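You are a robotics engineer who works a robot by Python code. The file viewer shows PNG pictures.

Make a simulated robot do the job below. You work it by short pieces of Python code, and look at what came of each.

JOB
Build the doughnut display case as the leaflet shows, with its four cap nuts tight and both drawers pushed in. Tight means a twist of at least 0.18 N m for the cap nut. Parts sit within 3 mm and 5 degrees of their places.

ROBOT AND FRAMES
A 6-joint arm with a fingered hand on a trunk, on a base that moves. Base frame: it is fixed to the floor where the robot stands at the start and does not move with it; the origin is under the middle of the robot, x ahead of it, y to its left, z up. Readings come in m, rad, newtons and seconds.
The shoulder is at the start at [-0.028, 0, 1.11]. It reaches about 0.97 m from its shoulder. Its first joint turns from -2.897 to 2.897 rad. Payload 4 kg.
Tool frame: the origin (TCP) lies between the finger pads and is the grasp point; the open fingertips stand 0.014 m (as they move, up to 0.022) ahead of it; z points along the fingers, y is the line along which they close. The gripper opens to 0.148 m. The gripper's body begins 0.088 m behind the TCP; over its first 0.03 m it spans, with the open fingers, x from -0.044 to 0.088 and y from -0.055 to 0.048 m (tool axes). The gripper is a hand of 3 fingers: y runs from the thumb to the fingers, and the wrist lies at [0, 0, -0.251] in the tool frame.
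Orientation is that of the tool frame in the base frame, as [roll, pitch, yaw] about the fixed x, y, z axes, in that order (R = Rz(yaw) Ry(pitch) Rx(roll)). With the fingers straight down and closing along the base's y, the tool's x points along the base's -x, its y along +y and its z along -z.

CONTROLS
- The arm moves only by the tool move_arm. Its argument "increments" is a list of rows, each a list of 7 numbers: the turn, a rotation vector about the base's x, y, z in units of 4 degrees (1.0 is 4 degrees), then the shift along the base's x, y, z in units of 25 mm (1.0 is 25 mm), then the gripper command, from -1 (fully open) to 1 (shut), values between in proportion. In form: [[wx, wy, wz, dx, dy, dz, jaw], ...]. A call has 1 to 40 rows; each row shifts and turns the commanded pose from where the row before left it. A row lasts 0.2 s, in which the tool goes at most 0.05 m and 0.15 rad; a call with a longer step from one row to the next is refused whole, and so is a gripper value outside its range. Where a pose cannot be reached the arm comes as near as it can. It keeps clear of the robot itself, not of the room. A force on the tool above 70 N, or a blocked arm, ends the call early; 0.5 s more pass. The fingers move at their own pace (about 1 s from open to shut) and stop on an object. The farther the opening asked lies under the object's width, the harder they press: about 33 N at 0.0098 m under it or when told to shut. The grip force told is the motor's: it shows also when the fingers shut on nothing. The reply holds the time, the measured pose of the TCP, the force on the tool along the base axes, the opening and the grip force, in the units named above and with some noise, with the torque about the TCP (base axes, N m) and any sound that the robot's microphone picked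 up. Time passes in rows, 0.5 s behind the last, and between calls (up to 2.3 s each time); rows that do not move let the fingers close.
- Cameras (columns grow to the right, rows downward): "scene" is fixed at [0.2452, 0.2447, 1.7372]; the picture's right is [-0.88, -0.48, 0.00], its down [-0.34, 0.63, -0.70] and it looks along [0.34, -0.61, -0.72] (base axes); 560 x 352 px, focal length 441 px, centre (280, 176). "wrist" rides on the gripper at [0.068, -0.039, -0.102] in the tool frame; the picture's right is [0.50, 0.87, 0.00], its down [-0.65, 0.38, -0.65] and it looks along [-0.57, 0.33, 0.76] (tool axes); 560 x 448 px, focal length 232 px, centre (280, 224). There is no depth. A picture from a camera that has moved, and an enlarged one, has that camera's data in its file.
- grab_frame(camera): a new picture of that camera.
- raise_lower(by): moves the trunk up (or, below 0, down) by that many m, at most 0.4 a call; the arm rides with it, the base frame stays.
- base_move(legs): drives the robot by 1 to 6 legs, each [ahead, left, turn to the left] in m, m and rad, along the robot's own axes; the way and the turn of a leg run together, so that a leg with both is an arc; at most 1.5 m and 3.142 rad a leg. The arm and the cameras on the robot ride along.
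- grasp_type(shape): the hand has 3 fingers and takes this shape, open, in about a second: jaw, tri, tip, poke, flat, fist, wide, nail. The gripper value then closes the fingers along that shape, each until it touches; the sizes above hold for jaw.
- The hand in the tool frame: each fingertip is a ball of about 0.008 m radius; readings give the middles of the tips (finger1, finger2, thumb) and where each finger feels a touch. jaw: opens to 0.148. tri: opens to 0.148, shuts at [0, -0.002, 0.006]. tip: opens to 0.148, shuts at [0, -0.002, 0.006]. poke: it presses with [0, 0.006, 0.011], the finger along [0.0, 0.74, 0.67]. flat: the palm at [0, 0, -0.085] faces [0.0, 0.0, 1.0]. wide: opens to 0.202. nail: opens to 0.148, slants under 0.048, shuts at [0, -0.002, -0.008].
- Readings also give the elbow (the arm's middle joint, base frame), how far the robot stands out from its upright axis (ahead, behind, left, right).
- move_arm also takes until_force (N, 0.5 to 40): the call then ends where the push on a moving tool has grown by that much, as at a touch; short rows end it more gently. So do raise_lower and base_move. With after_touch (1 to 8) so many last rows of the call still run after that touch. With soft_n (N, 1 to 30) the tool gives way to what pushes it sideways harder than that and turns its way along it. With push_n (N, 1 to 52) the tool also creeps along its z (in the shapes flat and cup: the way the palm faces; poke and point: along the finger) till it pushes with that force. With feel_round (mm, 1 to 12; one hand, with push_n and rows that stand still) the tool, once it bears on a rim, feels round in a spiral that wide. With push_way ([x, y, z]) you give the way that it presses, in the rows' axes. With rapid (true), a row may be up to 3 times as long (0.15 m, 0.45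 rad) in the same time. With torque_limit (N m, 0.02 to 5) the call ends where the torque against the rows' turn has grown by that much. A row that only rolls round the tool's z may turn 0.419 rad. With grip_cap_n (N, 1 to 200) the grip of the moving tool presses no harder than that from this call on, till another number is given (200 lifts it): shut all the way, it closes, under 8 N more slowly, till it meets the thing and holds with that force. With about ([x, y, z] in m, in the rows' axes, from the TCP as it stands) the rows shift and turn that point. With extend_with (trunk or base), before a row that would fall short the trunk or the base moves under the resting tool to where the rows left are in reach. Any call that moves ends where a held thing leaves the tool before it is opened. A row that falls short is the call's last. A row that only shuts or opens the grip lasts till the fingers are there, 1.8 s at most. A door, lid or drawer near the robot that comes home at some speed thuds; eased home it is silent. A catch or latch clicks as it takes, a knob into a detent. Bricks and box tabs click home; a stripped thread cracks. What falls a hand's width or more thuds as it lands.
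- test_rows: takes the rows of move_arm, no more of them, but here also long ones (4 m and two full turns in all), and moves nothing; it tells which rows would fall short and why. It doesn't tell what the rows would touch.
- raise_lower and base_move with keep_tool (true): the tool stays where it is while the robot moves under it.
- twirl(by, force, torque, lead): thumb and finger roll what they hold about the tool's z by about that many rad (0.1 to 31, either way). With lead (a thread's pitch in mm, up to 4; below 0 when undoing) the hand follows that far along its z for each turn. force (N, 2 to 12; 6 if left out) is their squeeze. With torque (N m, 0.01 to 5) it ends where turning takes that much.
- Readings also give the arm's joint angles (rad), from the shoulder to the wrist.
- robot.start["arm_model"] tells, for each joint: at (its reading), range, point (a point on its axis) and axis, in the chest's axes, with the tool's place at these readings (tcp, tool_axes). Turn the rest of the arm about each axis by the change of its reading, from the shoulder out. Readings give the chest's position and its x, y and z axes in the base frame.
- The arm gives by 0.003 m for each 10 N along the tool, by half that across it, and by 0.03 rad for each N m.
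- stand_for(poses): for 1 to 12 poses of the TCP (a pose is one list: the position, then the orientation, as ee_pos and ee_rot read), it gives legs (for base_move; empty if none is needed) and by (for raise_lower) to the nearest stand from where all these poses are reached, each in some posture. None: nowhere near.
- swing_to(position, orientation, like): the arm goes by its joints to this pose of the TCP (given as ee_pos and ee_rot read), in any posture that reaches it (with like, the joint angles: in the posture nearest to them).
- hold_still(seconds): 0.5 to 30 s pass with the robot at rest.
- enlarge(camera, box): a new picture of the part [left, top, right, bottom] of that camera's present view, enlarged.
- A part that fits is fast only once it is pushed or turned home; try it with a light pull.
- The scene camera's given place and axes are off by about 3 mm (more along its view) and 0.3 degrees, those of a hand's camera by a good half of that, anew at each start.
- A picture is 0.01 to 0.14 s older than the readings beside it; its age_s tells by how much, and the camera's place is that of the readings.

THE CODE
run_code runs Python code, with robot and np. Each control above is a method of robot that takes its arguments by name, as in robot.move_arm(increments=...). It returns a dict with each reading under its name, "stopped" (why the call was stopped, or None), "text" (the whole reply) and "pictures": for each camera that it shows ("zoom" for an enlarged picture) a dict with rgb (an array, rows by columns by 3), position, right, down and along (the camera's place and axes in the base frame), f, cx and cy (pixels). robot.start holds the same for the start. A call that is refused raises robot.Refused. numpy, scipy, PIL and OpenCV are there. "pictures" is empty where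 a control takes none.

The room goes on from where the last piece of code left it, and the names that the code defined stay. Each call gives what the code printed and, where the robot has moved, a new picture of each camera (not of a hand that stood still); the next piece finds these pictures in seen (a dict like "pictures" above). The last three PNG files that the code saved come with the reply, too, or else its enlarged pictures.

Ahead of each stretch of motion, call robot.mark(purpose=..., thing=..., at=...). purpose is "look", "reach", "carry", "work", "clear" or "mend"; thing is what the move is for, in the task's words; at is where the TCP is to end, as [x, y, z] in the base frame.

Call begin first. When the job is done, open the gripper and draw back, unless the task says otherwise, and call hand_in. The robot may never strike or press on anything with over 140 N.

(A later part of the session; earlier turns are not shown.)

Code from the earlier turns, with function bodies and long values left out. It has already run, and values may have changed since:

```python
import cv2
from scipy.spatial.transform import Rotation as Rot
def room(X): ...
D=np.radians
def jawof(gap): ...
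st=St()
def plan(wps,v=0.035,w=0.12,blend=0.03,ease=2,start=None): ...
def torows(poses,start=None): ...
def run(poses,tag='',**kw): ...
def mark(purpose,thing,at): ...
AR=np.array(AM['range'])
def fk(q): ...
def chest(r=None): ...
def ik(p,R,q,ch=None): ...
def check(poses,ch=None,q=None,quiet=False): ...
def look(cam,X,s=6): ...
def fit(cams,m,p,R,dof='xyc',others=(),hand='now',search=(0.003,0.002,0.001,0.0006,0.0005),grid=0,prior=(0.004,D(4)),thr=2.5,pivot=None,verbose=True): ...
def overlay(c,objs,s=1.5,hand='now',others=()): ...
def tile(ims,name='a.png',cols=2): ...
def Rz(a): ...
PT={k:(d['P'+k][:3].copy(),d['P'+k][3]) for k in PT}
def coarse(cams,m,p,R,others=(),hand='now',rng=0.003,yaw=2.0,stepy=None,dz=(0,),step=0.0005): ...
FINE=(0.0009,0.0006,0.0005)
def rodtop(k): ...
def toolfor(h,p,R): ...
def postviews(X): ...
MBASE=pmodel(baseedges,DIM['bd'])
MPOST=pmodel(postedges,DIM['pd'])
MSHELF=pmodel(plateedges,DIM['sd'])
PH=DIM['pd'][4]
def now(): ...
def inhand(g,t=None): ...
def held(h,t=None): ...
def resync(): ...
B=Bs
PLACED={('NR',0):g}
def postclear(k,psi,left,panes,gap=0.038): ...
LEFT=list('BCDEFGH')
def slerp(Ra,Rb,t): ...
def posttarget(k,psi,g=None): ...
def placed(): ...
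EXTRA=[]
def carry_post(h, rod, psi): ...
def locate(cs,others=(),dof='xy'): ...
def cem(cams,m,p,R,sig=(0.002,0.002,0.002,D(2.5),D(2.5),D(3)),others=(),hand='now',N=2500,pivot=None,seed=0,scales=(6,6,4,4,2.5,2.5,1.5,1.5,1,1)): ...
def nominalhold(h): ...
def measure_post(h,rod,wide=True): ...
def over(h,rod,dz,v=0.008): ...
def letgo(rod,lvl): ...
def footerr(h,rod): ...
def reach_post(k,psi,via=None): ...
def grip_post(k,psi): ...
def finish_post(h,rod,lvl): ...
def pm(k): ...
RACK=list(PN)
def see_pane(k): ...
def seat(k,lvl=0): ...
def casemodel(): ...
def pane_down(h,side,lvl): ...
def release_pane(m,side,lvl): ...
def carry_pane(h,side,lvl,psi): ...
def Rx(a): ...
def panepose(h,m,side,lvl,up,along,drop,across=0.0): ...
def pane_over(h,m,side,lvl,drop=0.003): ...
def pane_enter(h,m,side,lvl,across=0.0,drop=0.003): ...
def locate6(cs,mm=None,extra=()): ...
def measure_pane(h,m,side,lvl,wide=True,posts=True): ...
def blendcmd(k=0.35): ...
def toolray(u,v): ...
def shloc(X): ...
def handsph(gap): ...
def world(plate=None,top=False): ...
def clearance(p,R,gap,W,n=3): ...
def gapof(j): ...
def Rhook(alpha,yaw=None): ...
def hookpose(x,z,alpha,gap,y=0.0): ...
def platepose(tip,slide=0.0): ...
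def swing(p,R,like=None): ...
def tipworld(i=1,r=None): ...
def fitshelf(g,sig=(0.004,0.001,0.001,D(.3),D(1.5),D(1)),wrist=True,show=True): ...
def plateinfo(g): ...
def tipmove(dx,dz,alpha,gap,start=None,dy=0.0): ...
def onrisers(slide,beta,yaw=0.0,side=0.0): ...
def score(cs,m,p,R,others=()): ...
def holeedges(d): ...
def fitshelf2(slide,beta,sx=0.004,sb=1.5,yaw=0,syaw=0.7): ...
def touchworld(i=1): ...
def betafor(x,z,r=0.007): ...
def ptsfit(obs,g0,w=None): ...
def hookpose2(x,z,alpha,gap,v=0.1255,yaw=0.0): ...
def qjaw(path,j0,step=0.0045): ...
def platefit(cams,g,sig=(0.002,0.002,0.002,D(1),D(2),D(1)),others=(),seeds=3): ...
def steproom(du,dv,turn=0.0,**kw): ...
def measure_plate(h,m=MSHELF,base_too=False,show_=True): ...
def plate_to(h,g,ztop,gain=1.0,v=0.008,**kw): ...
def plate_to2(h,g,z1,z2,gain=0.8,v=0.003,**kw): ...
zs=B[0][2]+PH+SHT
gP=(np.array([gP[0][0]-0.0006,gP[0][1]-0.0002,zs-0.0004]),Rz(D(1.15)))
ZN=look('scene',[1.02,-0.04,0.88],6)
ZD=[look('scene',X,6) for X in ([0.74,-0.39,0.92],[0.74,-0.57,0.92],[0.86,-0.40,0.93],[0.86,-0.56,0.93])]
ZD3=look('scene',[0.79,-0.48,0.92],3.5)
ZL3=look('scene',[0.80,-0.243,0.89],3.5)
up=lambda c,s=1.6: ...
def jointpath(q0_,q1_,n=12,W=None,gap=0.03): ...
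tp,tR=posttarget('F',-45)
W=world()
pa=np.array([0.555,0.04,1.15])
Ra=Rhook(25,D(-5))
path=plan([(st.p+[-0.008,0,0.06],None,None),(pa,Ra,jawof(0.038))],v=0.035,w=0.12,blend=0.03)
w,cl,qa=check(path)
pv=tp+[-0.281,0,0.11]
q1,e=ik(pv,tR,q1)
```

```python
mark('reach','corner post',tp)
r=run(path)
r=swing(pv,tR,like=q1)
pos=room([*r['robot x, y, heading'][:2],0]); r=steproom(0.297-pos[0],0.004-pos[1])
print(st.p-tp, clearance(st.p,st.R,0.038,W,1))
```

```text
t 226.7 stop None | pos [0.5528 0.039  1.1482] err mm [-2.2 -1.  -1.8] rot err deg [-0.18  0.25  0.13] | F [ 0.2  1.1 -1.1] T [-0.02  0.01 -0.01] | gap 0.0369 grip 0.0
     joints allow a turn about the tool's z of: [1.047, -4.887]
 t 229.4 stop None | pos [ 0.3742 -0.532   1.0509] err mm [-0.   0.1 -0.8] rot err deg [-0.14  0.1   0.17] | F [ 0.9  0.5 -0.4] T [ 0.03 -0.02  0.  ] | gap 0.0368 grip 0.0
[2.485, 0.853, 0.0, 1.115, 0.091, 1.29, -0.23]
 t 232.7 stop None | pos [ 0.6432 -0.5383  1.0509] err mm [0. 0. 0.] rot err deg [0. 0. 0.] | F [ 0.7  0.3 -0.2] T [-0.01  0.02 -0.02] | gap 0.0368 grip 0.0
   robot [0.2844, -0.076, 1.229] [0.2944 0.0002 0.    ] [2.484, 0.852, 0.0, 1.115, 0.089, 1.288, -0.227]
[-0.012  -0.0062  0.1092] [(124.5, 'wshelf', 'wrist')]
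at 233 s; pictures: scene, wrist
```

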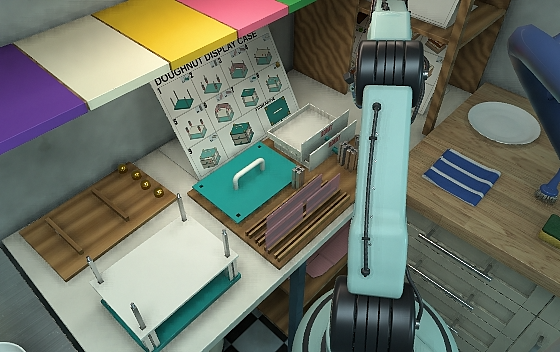

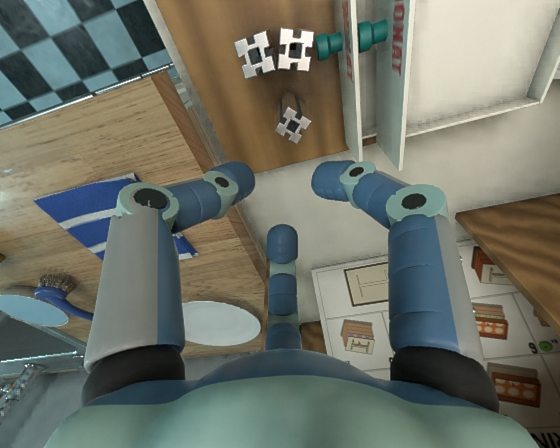

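```python
print(postclear('F',-45,LEFT,RACK))
c=look('wrist',PT['F'][0]+[0,0,-0.02],5); oth=[(MPOST,PT[j][0],Rz(PT[j][1])) for j in LEFT if j!='F']
g=coarse([c],MPOST,PT['F'][0],Rz(PT['F'][1]),others=oth,rng=0.006,yaw=0); g=fit([c],MPOST,*g,dof='xyc',others=oth,search=FINE); print((PT['F'][0]-g[0])*1000)
assert np.linalg.norm(PT['F'][0]-g[0])<0.005
path=plan([(tp+[0,0,0.06],tR,None),(tp+[0,0,0.022],tR,None)],v=0.03,blend=0.02); r=run(path)
h,im=grip_post('F',-45); tile([im],cols=1)
```

```text
0.009568313363947749
fit p [ 0.6561 -0.5325  0.9408] rot [ 0.    0.   44.96] moved [-0.1 -0.   0. ] | n [(257, 306)] med mm 0.082 inl 0.9
[-1.3772  1.0026  0.    ]
 t 234.1 stop None | pos [ 0.6559 -0.5326  0.9656] err mm [ 0.6 -0.6  1.9] rot err deg [-0.27  0.14 -0.18] | F [ 0.   0.2 -1.4] T [-0.02 -0.01 -0.01] | gap 0.0368 grip 0.1
     joints allow a turn about the tool's z of: [3.142, -2.793]
fit p [ 0.6551 -0.5328  0.9408] rot [ 0.    0.   44.92] moved [-0.1 -0.3  0. ] | n [(224, 266)] med mm 0.07 inl 0.98
   map - seen mm [-0.4  1.3  0. ]
 t 235.7 stop None | pos [ 0.6564 -0.5344  0.9399] err mm [ 1.1 -2.4 -0.8] rot err deg [ 0.22 -0.27  0.1 ] | F [-0.6 -0.5  0.1] T [-0.02  0.01  0.01] | gap 0.0368 grip 0.0
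     joints allow a turn about the tool's z of: [3.142, -2.793]
 t 237.0 stop None | pos [ 0.6563 -0.5345  0.9398] err mm [ 1.  -2.4 -0.9] rot err deg [ 0.22 -0.27  0.1 ] | F [ 0.4 -0.1 -0.7] T [-0.01 -0.01  0.03] | gap 0.0238 grip 9.5
     mean force: [-0.17, 0.46, 0.07] / touch: [[0.0121, 0.0075, 0.0046], [-0.0122, 0.0074, 0.0052], [-0.0001, -0.0101, 0.0035]] / joints allow a turn about the tool's z of: [3.142, -2.793]
[[0.0171, 0.0063, 0.0046], [-0.0163, 0.0075, 0.0049], [-0.0007, -0.0149, 0.0049]]
fit p [ 0.6553 -0.5327  0.9416] rot [ 0.79  0.03 45.24] moved [ 0.  -0.1  0. ] | n [(188, 212)] med mm 0.084 inl 0.98
   in hand [ 0.     -0.0011 -0.0022]
at 237 s; pictures: scene, wrist, a.png
```

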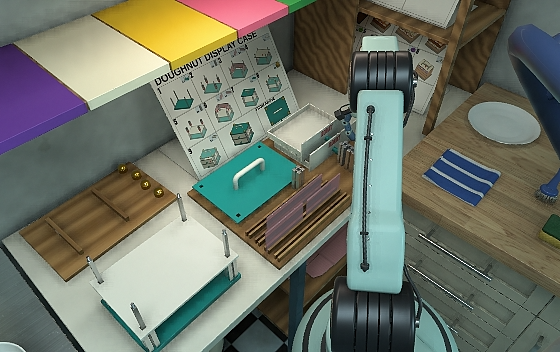

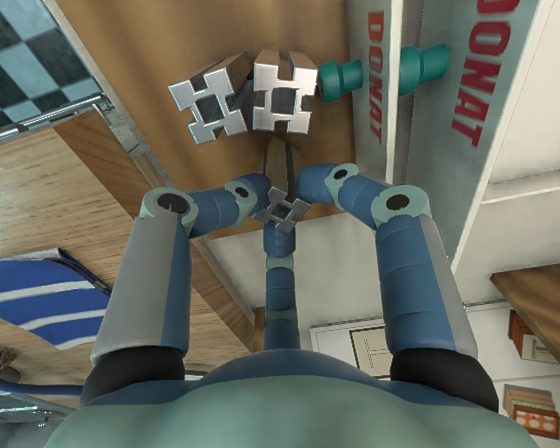

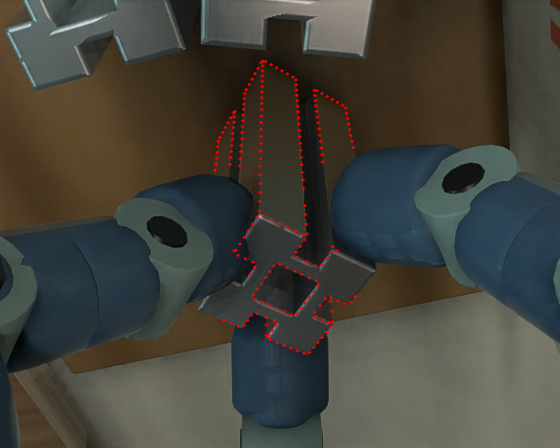

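```python
h=carry_post(h,'FR',0)
h,ims=measure_post(h,'FR'); tile(ims,cols=2)
```

```text
rows 19 ik err 0.0 wall shelf clear 0.016 q end [ 1.55  0.27  0.    1.66  0.16  1.2  -0.13] margin [0.4  1.12 0.   0.67 2.7  0.76 2.66]
 t 241.2 stop None | pos [ 0.7713 -0.0117  1.1167] err mm [ 0.8 -1.5  0. ] rot err deg [0.11 0.17 0.03] | F [ 0.1  0.  -0.9] T [ 0.02 -0.   -0.01] | gap 0.0235 grip 13.8
     touch: [[0.0115, 0.007, 0.0049], [-0.0123, 0.0083, 0.0048], [-0.0003, -0.0092, 0.0034]] / joints allow a turn about the tool's z of: [3.142, -2.793]
   wrist place error mm [-1.53  2.3   0.  ]
fit p [ 0.7696 -0.0099  1.1187] rot [0.24 1.14 1.24] moved [ 0.1 -0.3 -0. ] | n [(167, 204), (95, 118), (193, 210), (70, 79)] med mm 0.119 inl 0.88
   in hand [-0.001   0.0003 -0.0018] foot - stud mm [-1.07  0.59 11.8 ] tilt [0.23 1.15 0.02]
at 241 s; pictures: scene, wrist, a.png
```

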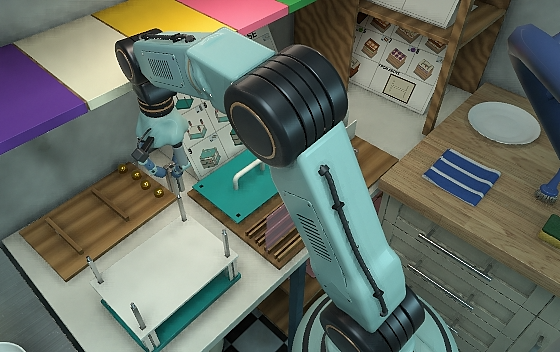

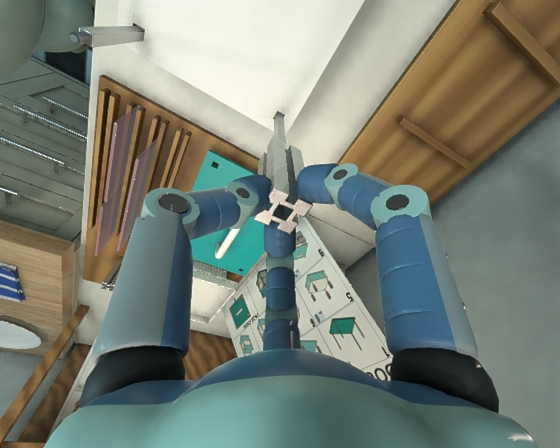

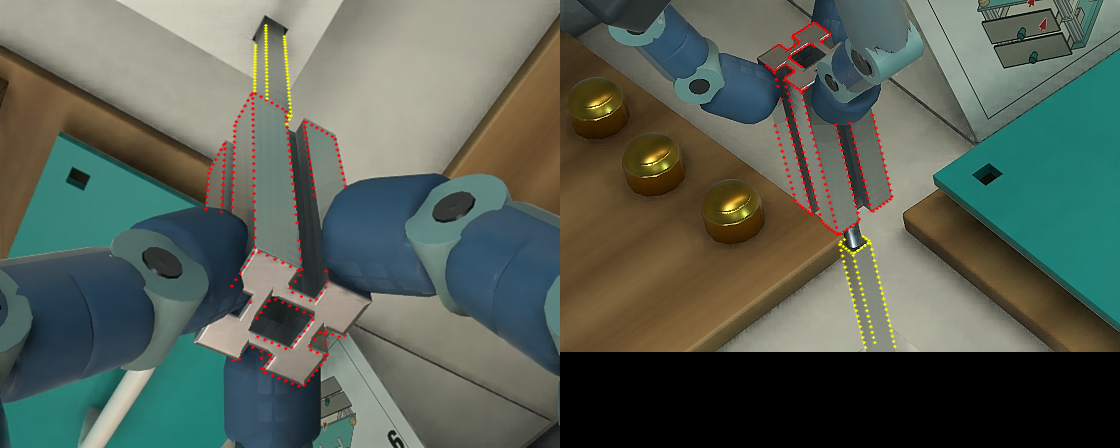

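```python
def thread(h,rod,lvl):
    t0,tR=toolfor(h,rodtop(rod)+[0,0,PH+0.001],B[1]); t1,_=toolfor(h,seat(rod,lvl),B[1]); t1[2]-=0.0005
    path=plan([(t0,tR,None),(t0+[0,0,-0.02],tR,None)],v=0.004,ease=1,blend=0.001)
    p2=plan([(t1,tR,None)],v=0.005,ease=1,start=path[-1])
    w,cl,q=check(path+p2,quiet=True); assert cl>0.003,cl
    r=run(path,until_force=4)
    if r['stopped']: return r
    r=run(p2,until_force=6,soft_n=2); g=held(h); print('   post above seat mm',np.round((g[0]-seat(rod,lvl))*1000,1)); return r
h=finish_post(h,'FR',1)
```

```text
t 242.1 stop None | pos [ 0.7717 -0.0118  1.1086] err mm [ 2.7 -2.6 -0.5] rot err deg [-0.11 -0.05  0.06] | F [-0.5 -0.1 -0.4] T [-0.04 -0.   -0.01] | gap 0.024 grip 14.5
     touch: [[0.012, 0.0067, 0.0054], [-0.0118, 0.0075, 0.0053], [0.0003, -0.0083, 0.0037]] / joints allow a turn about the tool's z of: [3.142, -2.793]
   wrist place error mm [-1.18  0.71  0.  ]
fit p [ 0.7691 -0.0117  1.1115] rot [-0.05  0.55  1.31] moved [-0.7  1.3  1.5] | n [(181, 206), (100, 114), (193, 204), (71, 80)] med mm 0.064 inl 0.95
   in hand [ 0.0003 -0.0003 -0.0033] foot - stud mm [-0.89 -1.58  4.56] tilt [-0.06  0.55  0.09]
 t 244.0 stop None | pos [ 0.7715 -0.0107  1.084 ] err mm [ 1.7 -0.2 -0.6] rot err deg [-0.1   0.09  0.08] | F [-0.5 -0.7 -0.5] T [0.01 0.   0.01] | gap 0.0228 grip 14.0
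     touch: [[0.012, 0.0073, 0.0049], [-0.0117, 0.0082, 0.0048], [-0.0003, -0.0092, 0.0035]] / joints allow a turn about the tool's z of: [3.142, -2.793]
 t 247.8 stop stopped in row 15: the force on the tool changed by as much as was asked; the commanded pose now lies on the row's line, as far along as the tool got | pos [ 0.7695 -0.0118  1.0171] err mm [-0.3 -1.4  1.9] rot err deg [-0.16  0.09  0.08] | F [0.2 0.1 0.8] T [ 0.   -0.01  0.  ] | gap 0.0233 grip 13.8
     touch: [[0.0118, 0.0074, 0.0056], [-0.0119, 0.0073, 0.0053], [-0.0002, -0.0083, 0.0026]] / joints allow a turn about the tool's z of: [3.142, -2.793] / stopped in row 15: the force on the tool changed by as much as was asked; the commanded pose now lies on the row's line, as far along as the tool got
   post above seat mm [-0.3  1.1  2.3]
at 248 s; pictures: scene, wrist, a.png
```

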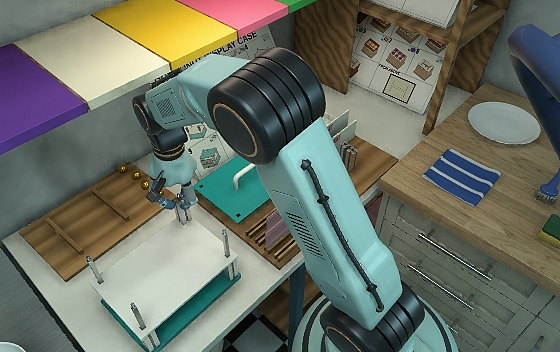

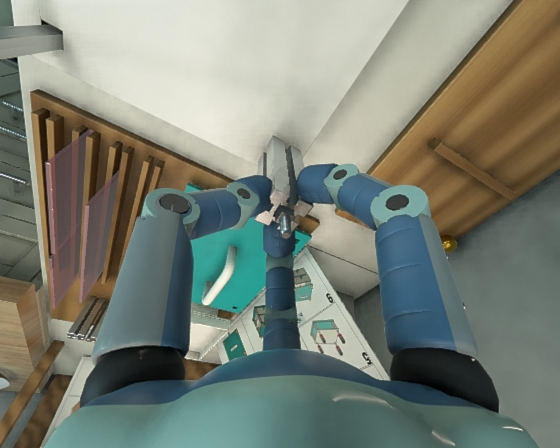

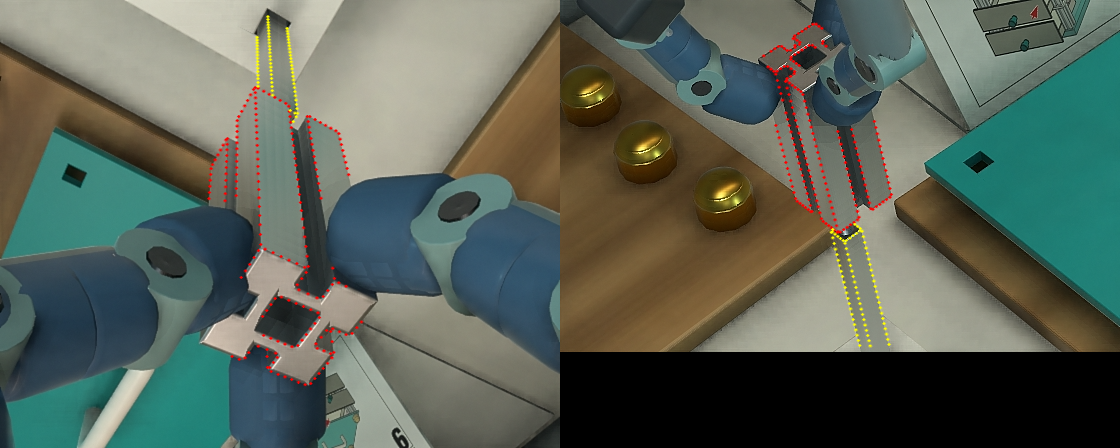

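```python
g,im=letgo('FR',1)
c=look('scene',seat('FR',1)+[0,0,-0.035],6); g2=fit([c],MPOST,seat('FR',1),g[1],dof='xyc',others=[(MBASE,*B)]+EXTRA,search=(0.001,0.0006,0.0005)); print((g2[0]-seat('FR',1))*1000)
tile([im,overlay(c,[(MPOST,*g2)],1.0)],cols=2)
print({k:[round(postclear(k,ps,LEFT,RACK)*1000,1) for ps in (np.degrees(PT[k][1])+np.array([-180,-90,0,90]))] for k in LEFT},{k:np.degrees(PT[k][1]) for k in LEFT})
```

```text
t 248.7 stop None | pos [ 0.7697 -0.0118  1.0176] err mm [ 0.3 -2.4 -0.5] rot err deg [0.   0.01 0.02] | F [ 0.2 -0.   3. ] T [-0.05  0.04  0.04] | gap 0.0241 grip 2.0
     mean force: [0.46, 0.28, 1.7] / touch: [[0.0121, 0.0071, 0.006], [-0.0123, 0.0082, 0.0053], [-0.0002, -0.0113, 0.0016]] / joints allow a turn about the tool's z of: [3.142, -2.793]
 t 250.0 stop None | pos [ 0.7699 -0.0118  1.0166] err mm [ 0.5 -2.4 -1.5] rot err deg [0.   0.01 0.02] | F [-0.5 -0.1 -0.7] T [-0.01  0.02  0.01] | gap 0.0343 grip 0.1
     mean force: [0.3, -0.02, 0.84] / joints allow a turn about the tool's z of: [3.142, -2.793]
fit p [ 0.7698 -0.0101  1.019 ] rot [0.  0.  0.8] moved [0.  0.1 0. ] | n [(212, 225), (74, 83)] med mm 0.099 inl 0.95
   post yaw rel. base -0.42 offset [0.0005 0.0001]
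fit p [ 0.7695 -0.0106  1.019 ] rot [0.   0.   1.06] moved [ 0.2 -0.4  0. ] | n [(214, 218)] med mm 0.086 inl 0.91
[ 0.1911 -0.4325  0.    ]
{'D': [np.float64(-8.0), np.float64(-8.0), np.float64(3.6), np.float64(-5.2)], 'E': [np.float64(0.9), np.float64(-8.0), np.float64(-8.0), np.float64(-2.6)], 'H': [np.float64(22.4), np.float64(13.0), np.float64(7.4), np.float64(10.7)]} {'D': np.float64(-0.12441401598642154), 'E': np.float64(-19.951330067835016), 'H': np.float64(4.008859347881023)}
at 250 s; pictures: scene, wrist, a.png
```

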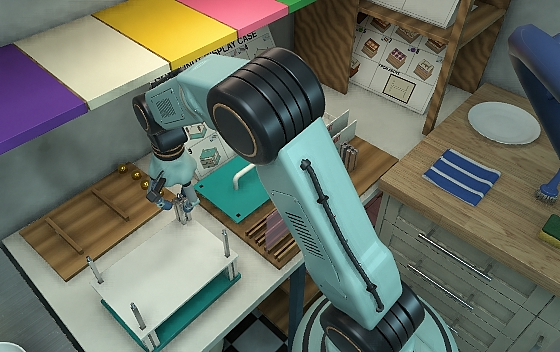

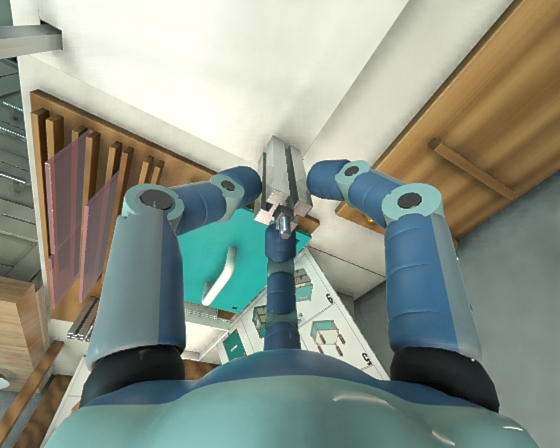

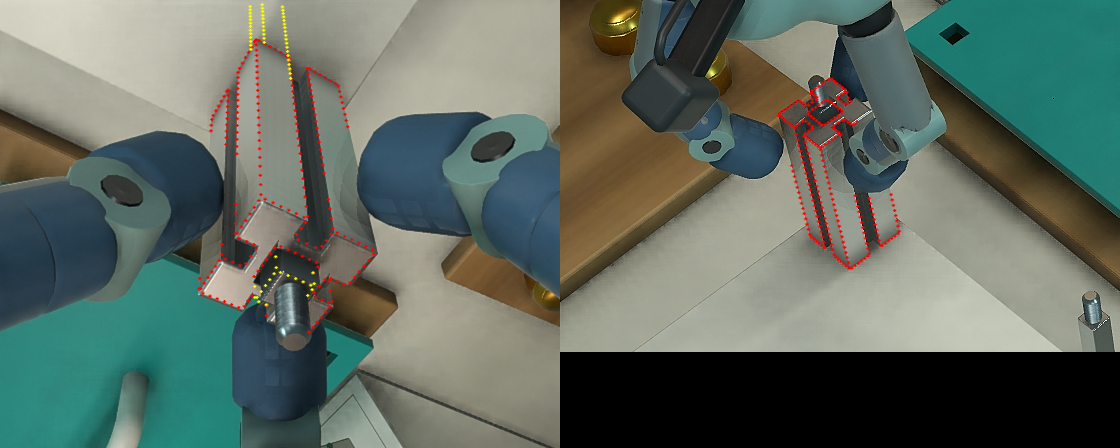

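```python
h,im=reach_post('D',0); tile([im],cols=1)
```

```text
rows 18 ik err 0.0 wall shelf clear 0.024 q end [ 2.42  0.78  0.    1.5   0.12  0.98 -0.99] margin [0.44 1.28 0.   0.57 2.68 0.96 2.01]
 t 254.1 stop None | pos [ 0.6417 -0.4765  0.9643] err mm [ 1.7 -2.1  0.6] rot err deg [-0.17  0.26  0.01] | F [ 0.1  0.9 -0.4] T [ 0.02 -0.    0.03] | gap 0.0393 grip 0.0
     joints allow a turn about the tool's z of: [4.014, -1.92]
fit p [ 0.6403 -0.4752  0.9398] rot [ 0.    0.   -0.03] moved [0.1 0.1 0. ] | n [(238, 269)] med mm 0.113 inl 0.89
   map - seen mm [-1.1  0.9  0. ]
 t 255.5 stop None | pos [ 0.6411 -0.4751  0.9414] err mm [ 1.1 -0.7  0.7] rot err deg [-0.23  0.26 -0.09] | F [0.1 0.5 0.8] T [-0.01 -0.03 -0.02] | gap 0.0393 grip 0.2
     joints allow a turn about the tool's z of: [4.014, -1.92]
 t 257.0 stop None | pos [ 0.6411 -0.4752  0.9414] err mm [ 1.1 -0.8  0.7] rot err deg [-0.23  0.15 -0.09] | F [-0.7 -0.8  0.6] T [ 0.02  0.01 -0.03] | gap 0.0231 grip 14.1
     mean force: [-0.03, 0.1, 0.34] / touch: [[0.0104, 0.006, 0.005], [-0.0127, 0.0088, 0.0052], [0.0002, -0.0092, 0.0038]] / joints allow a turn about the tool's z of: [4.014, -1.92]
[[0.0163, 0.0064, 0.0042], [-0.0177, 0.0091, 0.0048], [0.0005, -0.0138, 0.0039]]
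fit p [ 0.64   -0.477   0.9409] rot [1.49 2.18 3.53] moved [ 0.1 -0.1  0. ] | n [(168, 190)] med mm 0.109 inl 0.93
   in hand [-0.0022 -0.     -0.0003]
at 257 s; pictures: scene, wrist, a.png
```

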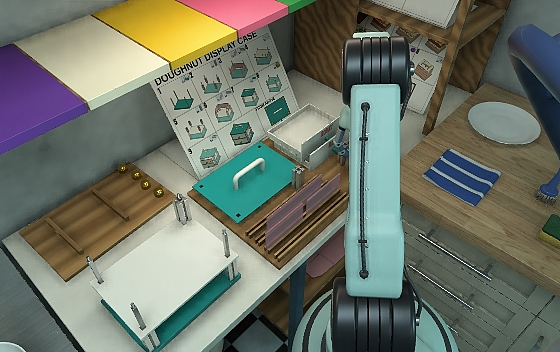

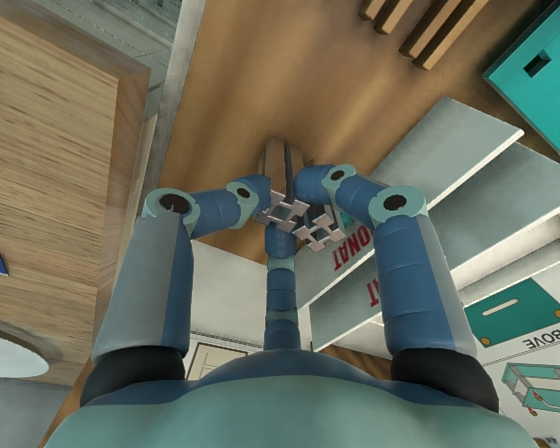

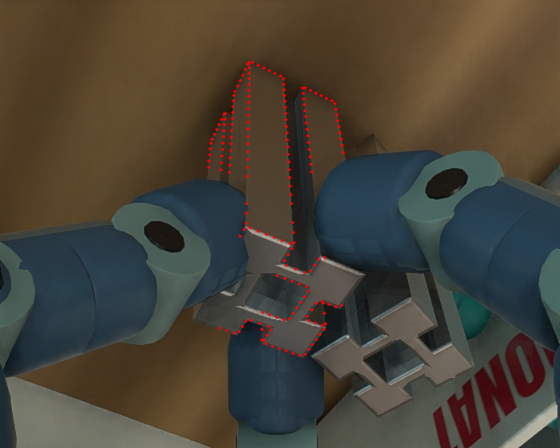

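```python
h=carry_post(h,'FL',0)
h,ims=measure_post(h,'FL'); tile(ims,cols=2)
c=look('scene',PT['E'][0]+[0,0,-0.03],6); g=fit([c],MPOST,PT['E'][0],Rz(PT['E'][1]),dof='xyc',search=(0.002,0.001,0.0006,0.0005)); print(g[0]-PT['E'][0])
```

```text
rows 23 ik err 0.0 wall shelf clear 0.023 q end [1.09 0.33 0.   1.48 0.09 1.25 0.42] margin [0.44 1.27 0.   0.66 2.71 0.74 2.01]
 t 262.1 stop None | pos [0.7657 0.2059 1.1175] err mm [ 0.8 -1.7 -1. ] rot err deg [-0.22  0.02  0.07] | F [ 0.3 -0.7 -1.1] T [ 0.01 -0.02  0.01] | gap 0.0226 grip 13.4
     touch: [[0.0109, 0.0078, 0.0055], [-0.0124, 0.0086, 0.0056], [-0.0015, -0.0091, 0.0047]] / joints allow a turn about the tool's z of: [2.443, -3.316]
   wrist place error mm [-1.01  1.24  0.  ]
fit p [0.7647 0.2049 1.1177] rot [-1.   -1.31 -0.12] moved [0.  0.1 0. ] | n [(187, 196), (106, 110), (111, 117), (87, 89)] med mm 0.06 inl 0.91
   in hand [-0.0022  0.0008 -0.0003] foot - stud mm [ 1.61 -1.78 10.8 ] tilt [-0.99 -1.32 -1.34]
fit p [ 0.6683 -0.4784  0.9408] rot [  0.     0.   -20.41] moved [ 0.2 -0.2  0. ] | n [(286, 297)] med mm 0.121 inl 0.81
[ 0.0002 -0.0002  0.    ]
at 262 s; pictures: scene, wrist, a.png
```

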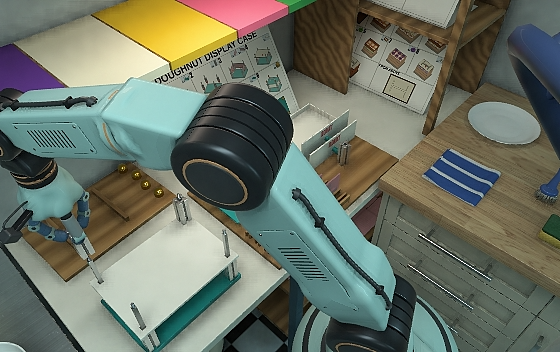

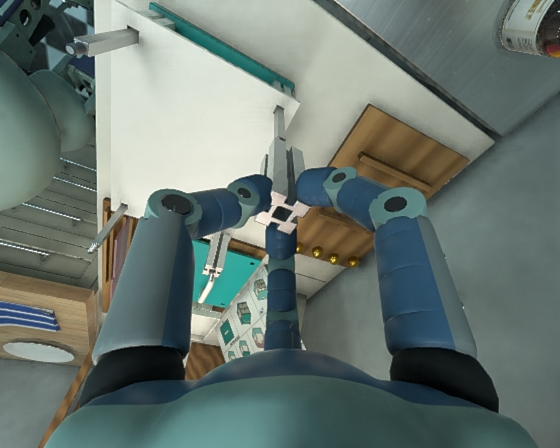

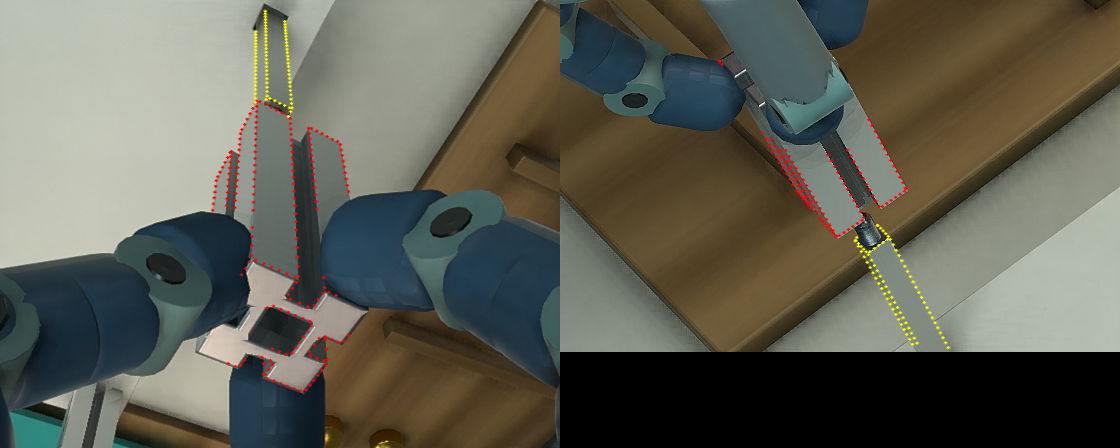

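```python
def finish_post(h,rod,lvl):
    r=over(h,rod,0.004)
    h,ims=measure_post(h,rod,False)
    if footerr(h,rod)<0.0025:
        r=thread(h,rod,lvl)
        if held(h)[0][2]-seat(rod,lvl)[2]<0.0035:
            g,im=letgo(rod,lvl); ims.append(im)
            c=look('scene',seat(rod,lvl)+[0,0,-0.035],6); g2=fit([c],MPOST,seat(rod,lvl),g[1],dof='xyc',others=[(MBASE,*B)]+EXTRA,search=(0.001,0.0006,0.0005)); ims.append(overlay(c,[(MPOST,*g2)],1.0))
    tile(ims,cols=2); return h
h=finish_post(h,'FL',1)
```

```text
t 263.2 stop None | pos [0.7651 0.2062 1.1122] err mm [ 1.1 -1.3  1.6] rot err deg [0.11 0.16 0.21] | F [-0.2  0.5 -1.5] T [ 0.02 -0.01  0.06] | gap 0.0227 grip 14.3
     touch: [[0.012, 0.0079, 0.0051], [-0.0134, 0.0092, 0.0051], [-0.0015, -0.0093, 0.0036]] / joints allow a turn about the tool's z of: [2.618, -3.316]
   wrist place error mm [-1.    0.45  0.  ]
fit p [0.7642 0.2056 1.1118] rot [-0.03  0.41  2.24] moved [ 0.  -0.1 -0.4] | n [(177, 190), (108, 114), (136, 139), (94, 94)] med mm 0.065 inl 0.96
   in hand [-0.0022  0.0008  0.0002] foot - stud mm [-1.04  0.18  4.87] tilt [-0.03  0.41  1.02]
 t 265.1 stop None | pos [0.7661 0.2061 1.0872] err mm [ 2.  -1.6 -0.8] rot err deg [-0.21 -0.17  0.22] | F [-0.2  1.  -0.6] T [0.   0.02 0.04] | gap 0.0233 grip 14.1
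     touch: [[0.0112, 0.0076, 0.0048], [-0.0127, 0.0093, 0.005], [-0.0022, -0.0089, 0.0037]] / joints allow a turn about the tool's z of: [2.618, -3.316]
 t 268.6 stop None | pos [0.7658 0.2053 1.0186] err mm [ 1.7 -2.4 -0.1] rot err deg [-0.33 -0.4   0.22] | F [-0.3  0.3  4.2] T [-0.02  0.    0.  ] | gap 0.0236 grip 13.6
     touch: [[0.0114, 0.0062, 0.0046], [-0.0131, 0.0074, 0.0046], [-0.0008, -0.0117, 0.002]] / joints allow a turn about the tool's z of: [2.618, -3.316]
   post above seat mm [ 0.8 -1.  -1.2]
 t 269.5 stop None | pos [0.766  0.2052 1.0186] err mm [ 1.2 -1.4  0.6] rot err deg [-0.09 -0.17  0.02] | F [ 0.2 -0.7  4.7] T [0.02 0.01 0.04] | gap 0.0249 grip 1.9
     mean force: [-0.16, -0.35, 5.01] / touch: [[0.0116, 0.0066, 0.0053], [-0.0136, 0.0086, 0.005], [-0.0018, -0.0116, 0.0004]] / joints allow a turn about the tool's z of: [2.618, -3.316]
 t 270.8 stop None | pos [0.7659 0.2052 1.0186] err mm [ 1.1 -1.5  0.6] rot err deg [-0.19  0.06 -0.04] | F [-0.2 -0.8  0.1] T [ 0.03  0.04 -0.01] | gap 0.0342 grip 0.1
     mean force: [-0.19, 0.01, 0.55] / joints allow a turn about the tool's z of: [2.618, -3.316]
fit p [0.7647 0.204  1.019 ] rot [0.   0.   0.16] moved [-0.1  0.1  0. ] | n [(214, 228), (80, 87)] med mm 0.123 inl 0.9
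   post yaw rel. base -1.06 offset [-0.0001 -0.0014]
fit p [0.765 0.205 1.019] rot [0.   0.   0.68] moved [ 0.3 -0.4  0. ] | n [(144, 151)] med mm 0.057 inl 0.96
at 271 s; pictures: scene, wrist, a.png
```

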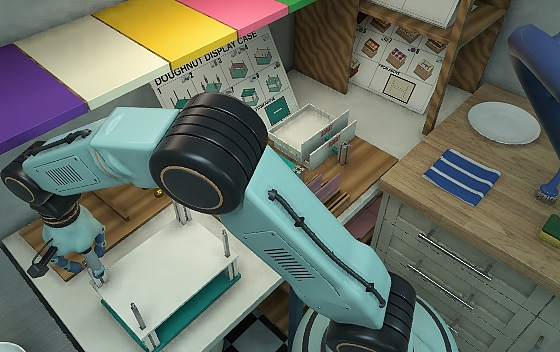

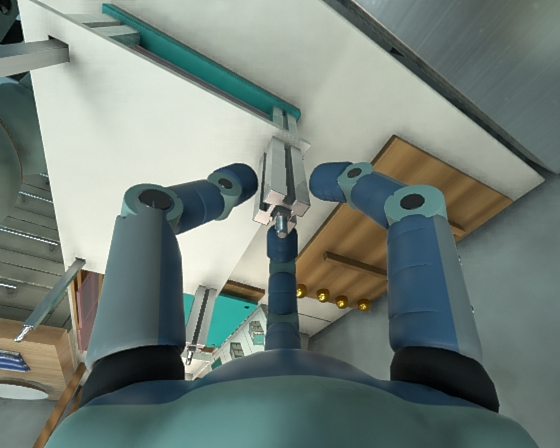

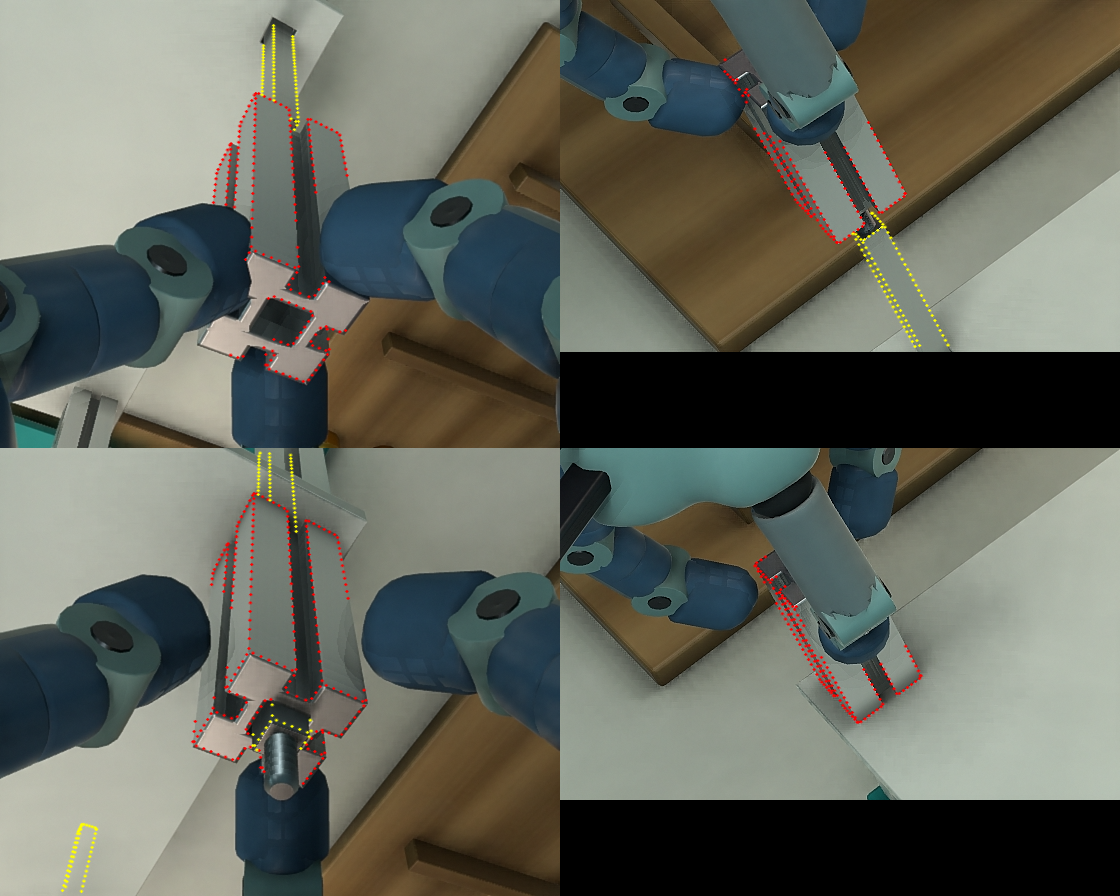

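```python
PLACED[('FL',1)]=(np.array([0.7649,0.2048,1.019]),Rz(D(0.5))); PLACED[('FR',1)]=(np.array([0.7696,-0.0104,1.019]),Rz(D(0.95)))
print({k:[round(postclear(k,ps,LEFT,RACK)*1000,1) for ps in (np.degrees(PT[k][1])+np.array([-180,-90,0,90]))] for k in LEFT})
assert postclear('E',-110,LEFT,RACK)>0.004
h,im=reach_post('E',-110); tile([im],cols=1)
```

```text
{'E': [np.float64(0.9), np.float64(9.3), np.float64(5.0), np.float64(-0.8)], 'H': [np.float64(22.4), np.float64(13.0), np.float64(7.4), np.float64(10.7)]}
rows 23 ik err 0.0 wall shelf clear 0.018 q end [2.39 0.83 0.   1.4  0.12 1.02 0.96] margin [0.48 1.23 0.   0.57 2.7  0.88 2.04]
 t 275.8 stop None | pos [ 0.6684 -0.4775  0.9618] err mm [ 0.4  1.4 -1.9] rot err deg [ 0.1  -0.34  0.  ] | F [0.1 0.3 0.5] T [ 0.02 -0.01  0.  ] | gap 0.0375 grip 0.1
     joints allow a turn about the tool's z of: [1.92, -3.84]
fit p [ 0.6703 -0.479   0.9408] rot [  0.     0.   -20.34] moved [0.1 0.1 0. ] | n [(248, 270)] med mm 0.085 inl 0.94
   map - seen mm [-2.1  0.9  0. ]
 t 277.1 stop None | pos [ 0.6684 -0.4831  0.9412] err mm [ 0.5 -4.1  0.5] rot err deg [-0.34  0.    0.04] | F [-0.1  0.4  0. ] T [0.   0.02 0.02] | gap 0.0375 grip 0.2
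     joints allow a turn about the tool's z of: [1.92, -3.84]
 t 278.2 stop None | pos [ 0.6682 -0.483   0.941 ] err mm [ 0.3 -4.1  0.3] rot err deg [-0.01  0.25  0.1 ] | F [0.4 0.  0.2] T [ 0.   -0.01 -0.01] | gap 0.0237 grip 9.8
     mean force: [0.08, -0.06, 0.16] / touch: [[0.0136, 0.0075, 0.0054], [-0.0107, 0.0081, 0.0057], [0.0008, -0.0104, 0.005]] / joints allow a turn about the tool's z of: [1.92, -3.84]
[[0.0175, 0.0085, 0.0048], [-0.016, 0.009, 0.0067], [-0.0008, -0.0151, 0.0054]]
fit p [ 0.6691 -0.4811  0.9413] rot [  1.67   1.23 -12.21] moved [-0.1 -0.1  0. ] | n [(200, 214)] med mm 0.084 inl 0.92
   in hand [-0.0003 -0.0025 -0.0004]
at 278 s; pictures: scene, wrist, a.png
```

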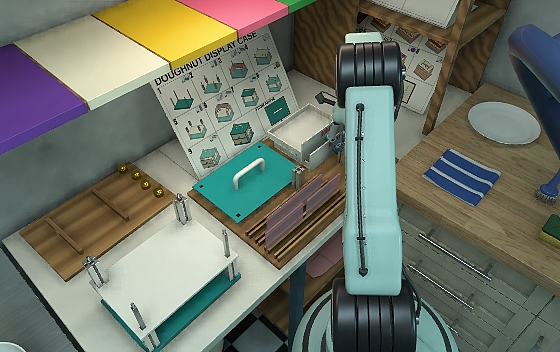

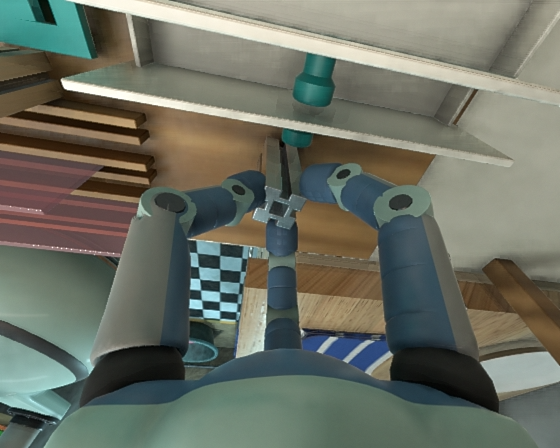

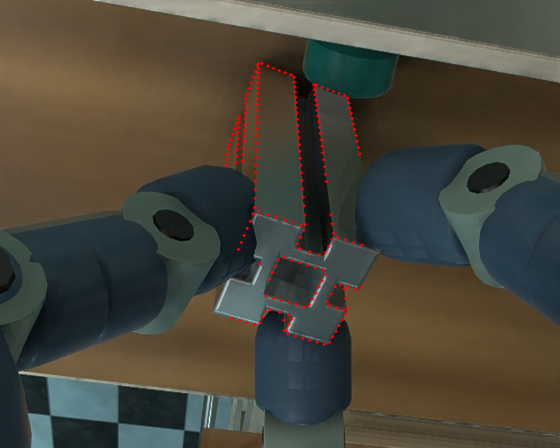

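```python
def measure_post(h,rod,wide=True):
    t=now(); g=held(h,t); cs=postviews(g[0])
    dp=locate(cs,placed()+[(MPOST,*g)]); oth=[(MBASE,*B)]+placed(); best=None
    for h0 in ([h,nominalhold(h)] if wide else [h]):
        g=held(h0,t); g=(g[0]+dp,g[1])
        if wide: g=cem(cs,MPOST,*g,others=oth)
        g=fit(cs,MPOST,*g,dof='xyzabc',search=FINE,others=oth); s=score(cs,MPOST,*g,oth)
        if best is None or s>best[0]: best=(s,g)
    g=best[1]
    t=(t[0]+dp,t[1]); h=inhand(g,t); e=g[0]+g[1]@[0,0,-PH]-rodtop(rod)
    print('   score',round(best[0],2),'in hand',h[0],'foot - stud mm',np.round(e*1000,2),'tilt',np.round(np.degrees(Rot.from_matrix(g[1]@B[1].T).as_rotvec()),2))
    st.p,st.R=t
    return h,[overlay(c,[(MPOST,*g),(MBASE,*B)],1.0,others=placed()) for c in (cs[0],cs[2])]
h=carry_post(h,'NL',-90)
h,ims=measure_post(h,'NL'); tile(ims,cols=2)
```

```text
rows 22 ik err 0.0 wall shelf clear 0.094 q end [ 0.96 -0.01  0.    1.92  0.1   1.14  2.19] margin [0.47 1.22 0.   0.47 2.71 0.84 0.81]
 t 283.1 stop None | pos [0.6233 0.1958 1.1175] err mm [ 2.3 -4.1 -1.1] rot err deg [-0.28  0.36 -0.11] | F [ 0.2  0.4 -0.7] T [ 0.   -0.01  0.  ] | gap 0.0232 grip 13.9
     touch: [[0.0131, 0.0105, 0.0047], [-0.0111, 0.0089, 0.0048], [-0.0003, -0.0123, 0.0023]] / joints allow a turn about the tool's z of: [0.698, -5.061]
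   wrist place error mm [-0.37  0.93  0.  ]
fit p [0.6221 0.1969 1.1167] rot [-1.23 -0.43 -3.01] moved [ 0.1  0.  -0.1] | n [(181, 199), (90, 109), (208, 221), (103, 104)] med mm 0.08 inl 0.91
fit p [0.6221 0.1969 1.1166] rot [-1.23 -0.43 -3.01] moved [ 0.1  0.  -0.1] | n [(181, 199), (90, 109), (207, 220), (103, 104)] med mm 0.08 inl 0.91
   score 0.9 in hand [-0.0002 -0.0012  0.0001] foot - stud mm [ 1.59 -6.95  9.76] tilt [-1.23 -0.45 -4.23]
at 283 s; pictures: scene, wrist, a.png
```

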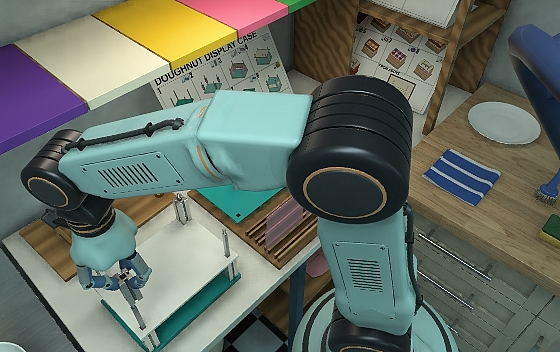

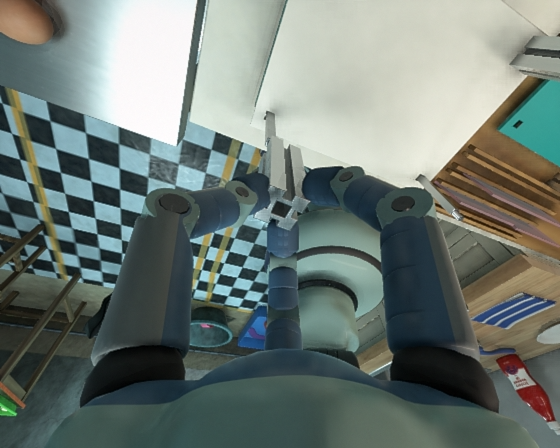

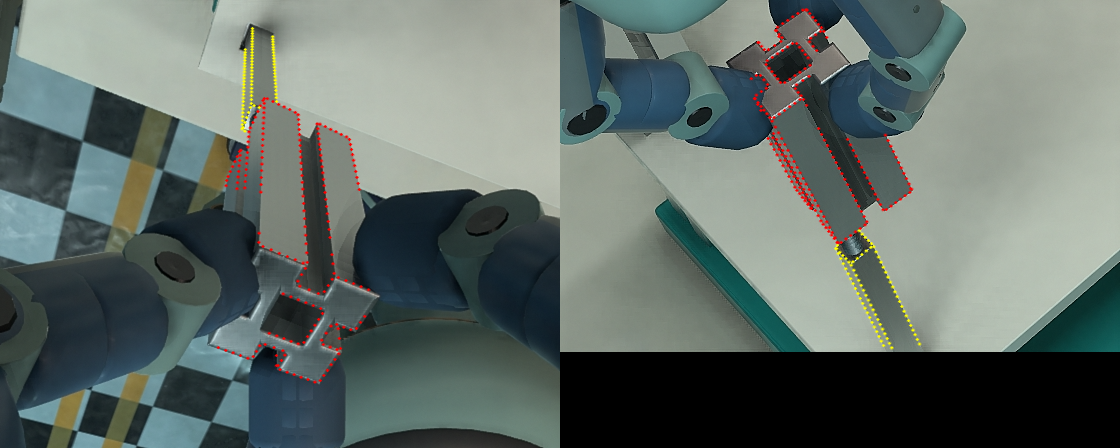

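```python
def finish_post(h,rod,lvl):
    r=over(h,rod,0.004)
    h,ims=measure_post(h,rod,False)
    if footerr(h,rod)<0.0025:
        r=thread(h,rod,lvl)
        if held(h)[0][2]-seat(rod,lvl)[2]<0.0035: ims+=endpost(rod,lvl)
    tile(ims,cols=2); return h
def endpost(rod,lvl):
    g,im=letgo(rod,lvl)
    c=look('scene',seat(rod,lvl)+[0,0,-0.035],6); g2=fit([c],MPOST,seat(rod,lvl),g[1],dof='xyc',others=[(MBASE,*B)]+EXTRA,search=(0.001,0.0006,0.0005))
    PLACED[(rod,lvl)]=(g2[0],slerp(g2[1],g[1],0.5)); return [im,overlay(c,[(MPOST,*g2)],1.0)]
h=finish_post(h,'NL',1)
```

```text
t 284.4 stop None | pos [0.6215 0.2016 1.1135] err mm [0.4 0.5 2.5] rot err deg [-0.12  0.2   0.15] | F [ 0.1  0.9 -0.2] T [0.   0.02 0.01] | gap 0.0232 grip 13.9
     touch: [[0.0128, 0.0101, 0.0048], [-0.0107, 0.0092, 0.0051], [0.0004, -0.0124, 0.002]] / joints allow a turn about the tool's z of: [0.873, -5.061]
   wrist place error mm [-0.66  0.02  0.  ]
fit p [0.6214 0.2036 1.1123] rot [-0.11  0.22  1.21] moved [0.5 0.2 0.9] | n [(188, 204), (105, 117), (212, 224), (118, 118)] med mm 0.076 inl 0.94
   score 0.93 in hand [ 0.0003 -0.0015 -0.0008] foot - stud mm [0.07 1.1  5.4 ] tilt [-0.11  0.21 -0.02]
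 t 286.5 stop None | pos [0.6226 0.1998 1.0902] err mm [ 2.  -1.1  3. ] rot err deg [ 0.17 -0.05 -0.02] | F [-0.1  0.2 -0.1] T [ 0.01  0.02 -0.02] | gap 0.0231 grip 14.5
     touch: [[0.0134, 0.009, 0.0054], [-0.011, 0.009, 0.0051], [-0.0001, -0.0113, 0.0026]] / joints allow a turn about the tool's z of: [0.873, -5.061]
 t 289.9 stop None | pos [0.6227 0.2004 1.0193] err mm [ 2.  -0.5  1.5] rot err deg [ 0.23 -0.11  0.04] | F [-0.5 -1.7  1.4] T [-0.01  0.04 -0.05] | gap 0.0236 grip 13.8
     touch: [[0.0132, 0.0073, 0.0047], [-0.0108, 0.0088, 0.0052], [-0.0003, -0.0106, 0.0032]] / joints allow a turn about the tool's z of: [0.873, -5.061]
   post above seat mm [ 1.3 -0.4  1.2]
 t 290.8 stop None | pos [0.6224 0.2    1.0196] err mm [ 0.5 -0.4  0.1] rot err deg [0.09 0.05 0.05] | F [-0.5 -0.   2.4] T [0.01 0.01 0.  ] | gap 0.0253 grip 2.1
     mean force: [-0.09, -0.34, 1.88] / touch: [[0.0129, 0.0094, 0.0052], [-0.0106, 0.0078, 0.0052], [0.0005, -0.013, 0.0016]] / joints allow a turn about the tool's z of: [0.873, -5.061]
 t 292.1 stop None | pos [0.6222 0.1996 1.0189] err mm [ 0.3 -0.8 -0.6] rot err deg [0.09 0.05 0.05] | F [ 0.1 -0.1 -0.5] T [ 0.01 -0.02  0.  ] | gap 0.0335 grip 0.1
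     mean force: [-0.3, -0.47, 0.64] / joints allow a turn about the tool's z of: [0.873, -5.061]
fit p [0.6208 0.2016 1.019 ] rot [0.   0.   1.28] moved [-0.2 -0.2  0. ] | n [(196, 213), (79, 83)] med mm 0.125 inl 0.86
   post yaw rel. base 0.06 offset [-0.0002 -0.0007]
fit p [0.6217 0.2028 1.019 ] rot [0.  0.  1.1] moved [0.7 0.5 0. ] | n [(211, 222)] med mm 0.074 inl 0.91
at 292 s; pictures: scene, wrist, a.png
```

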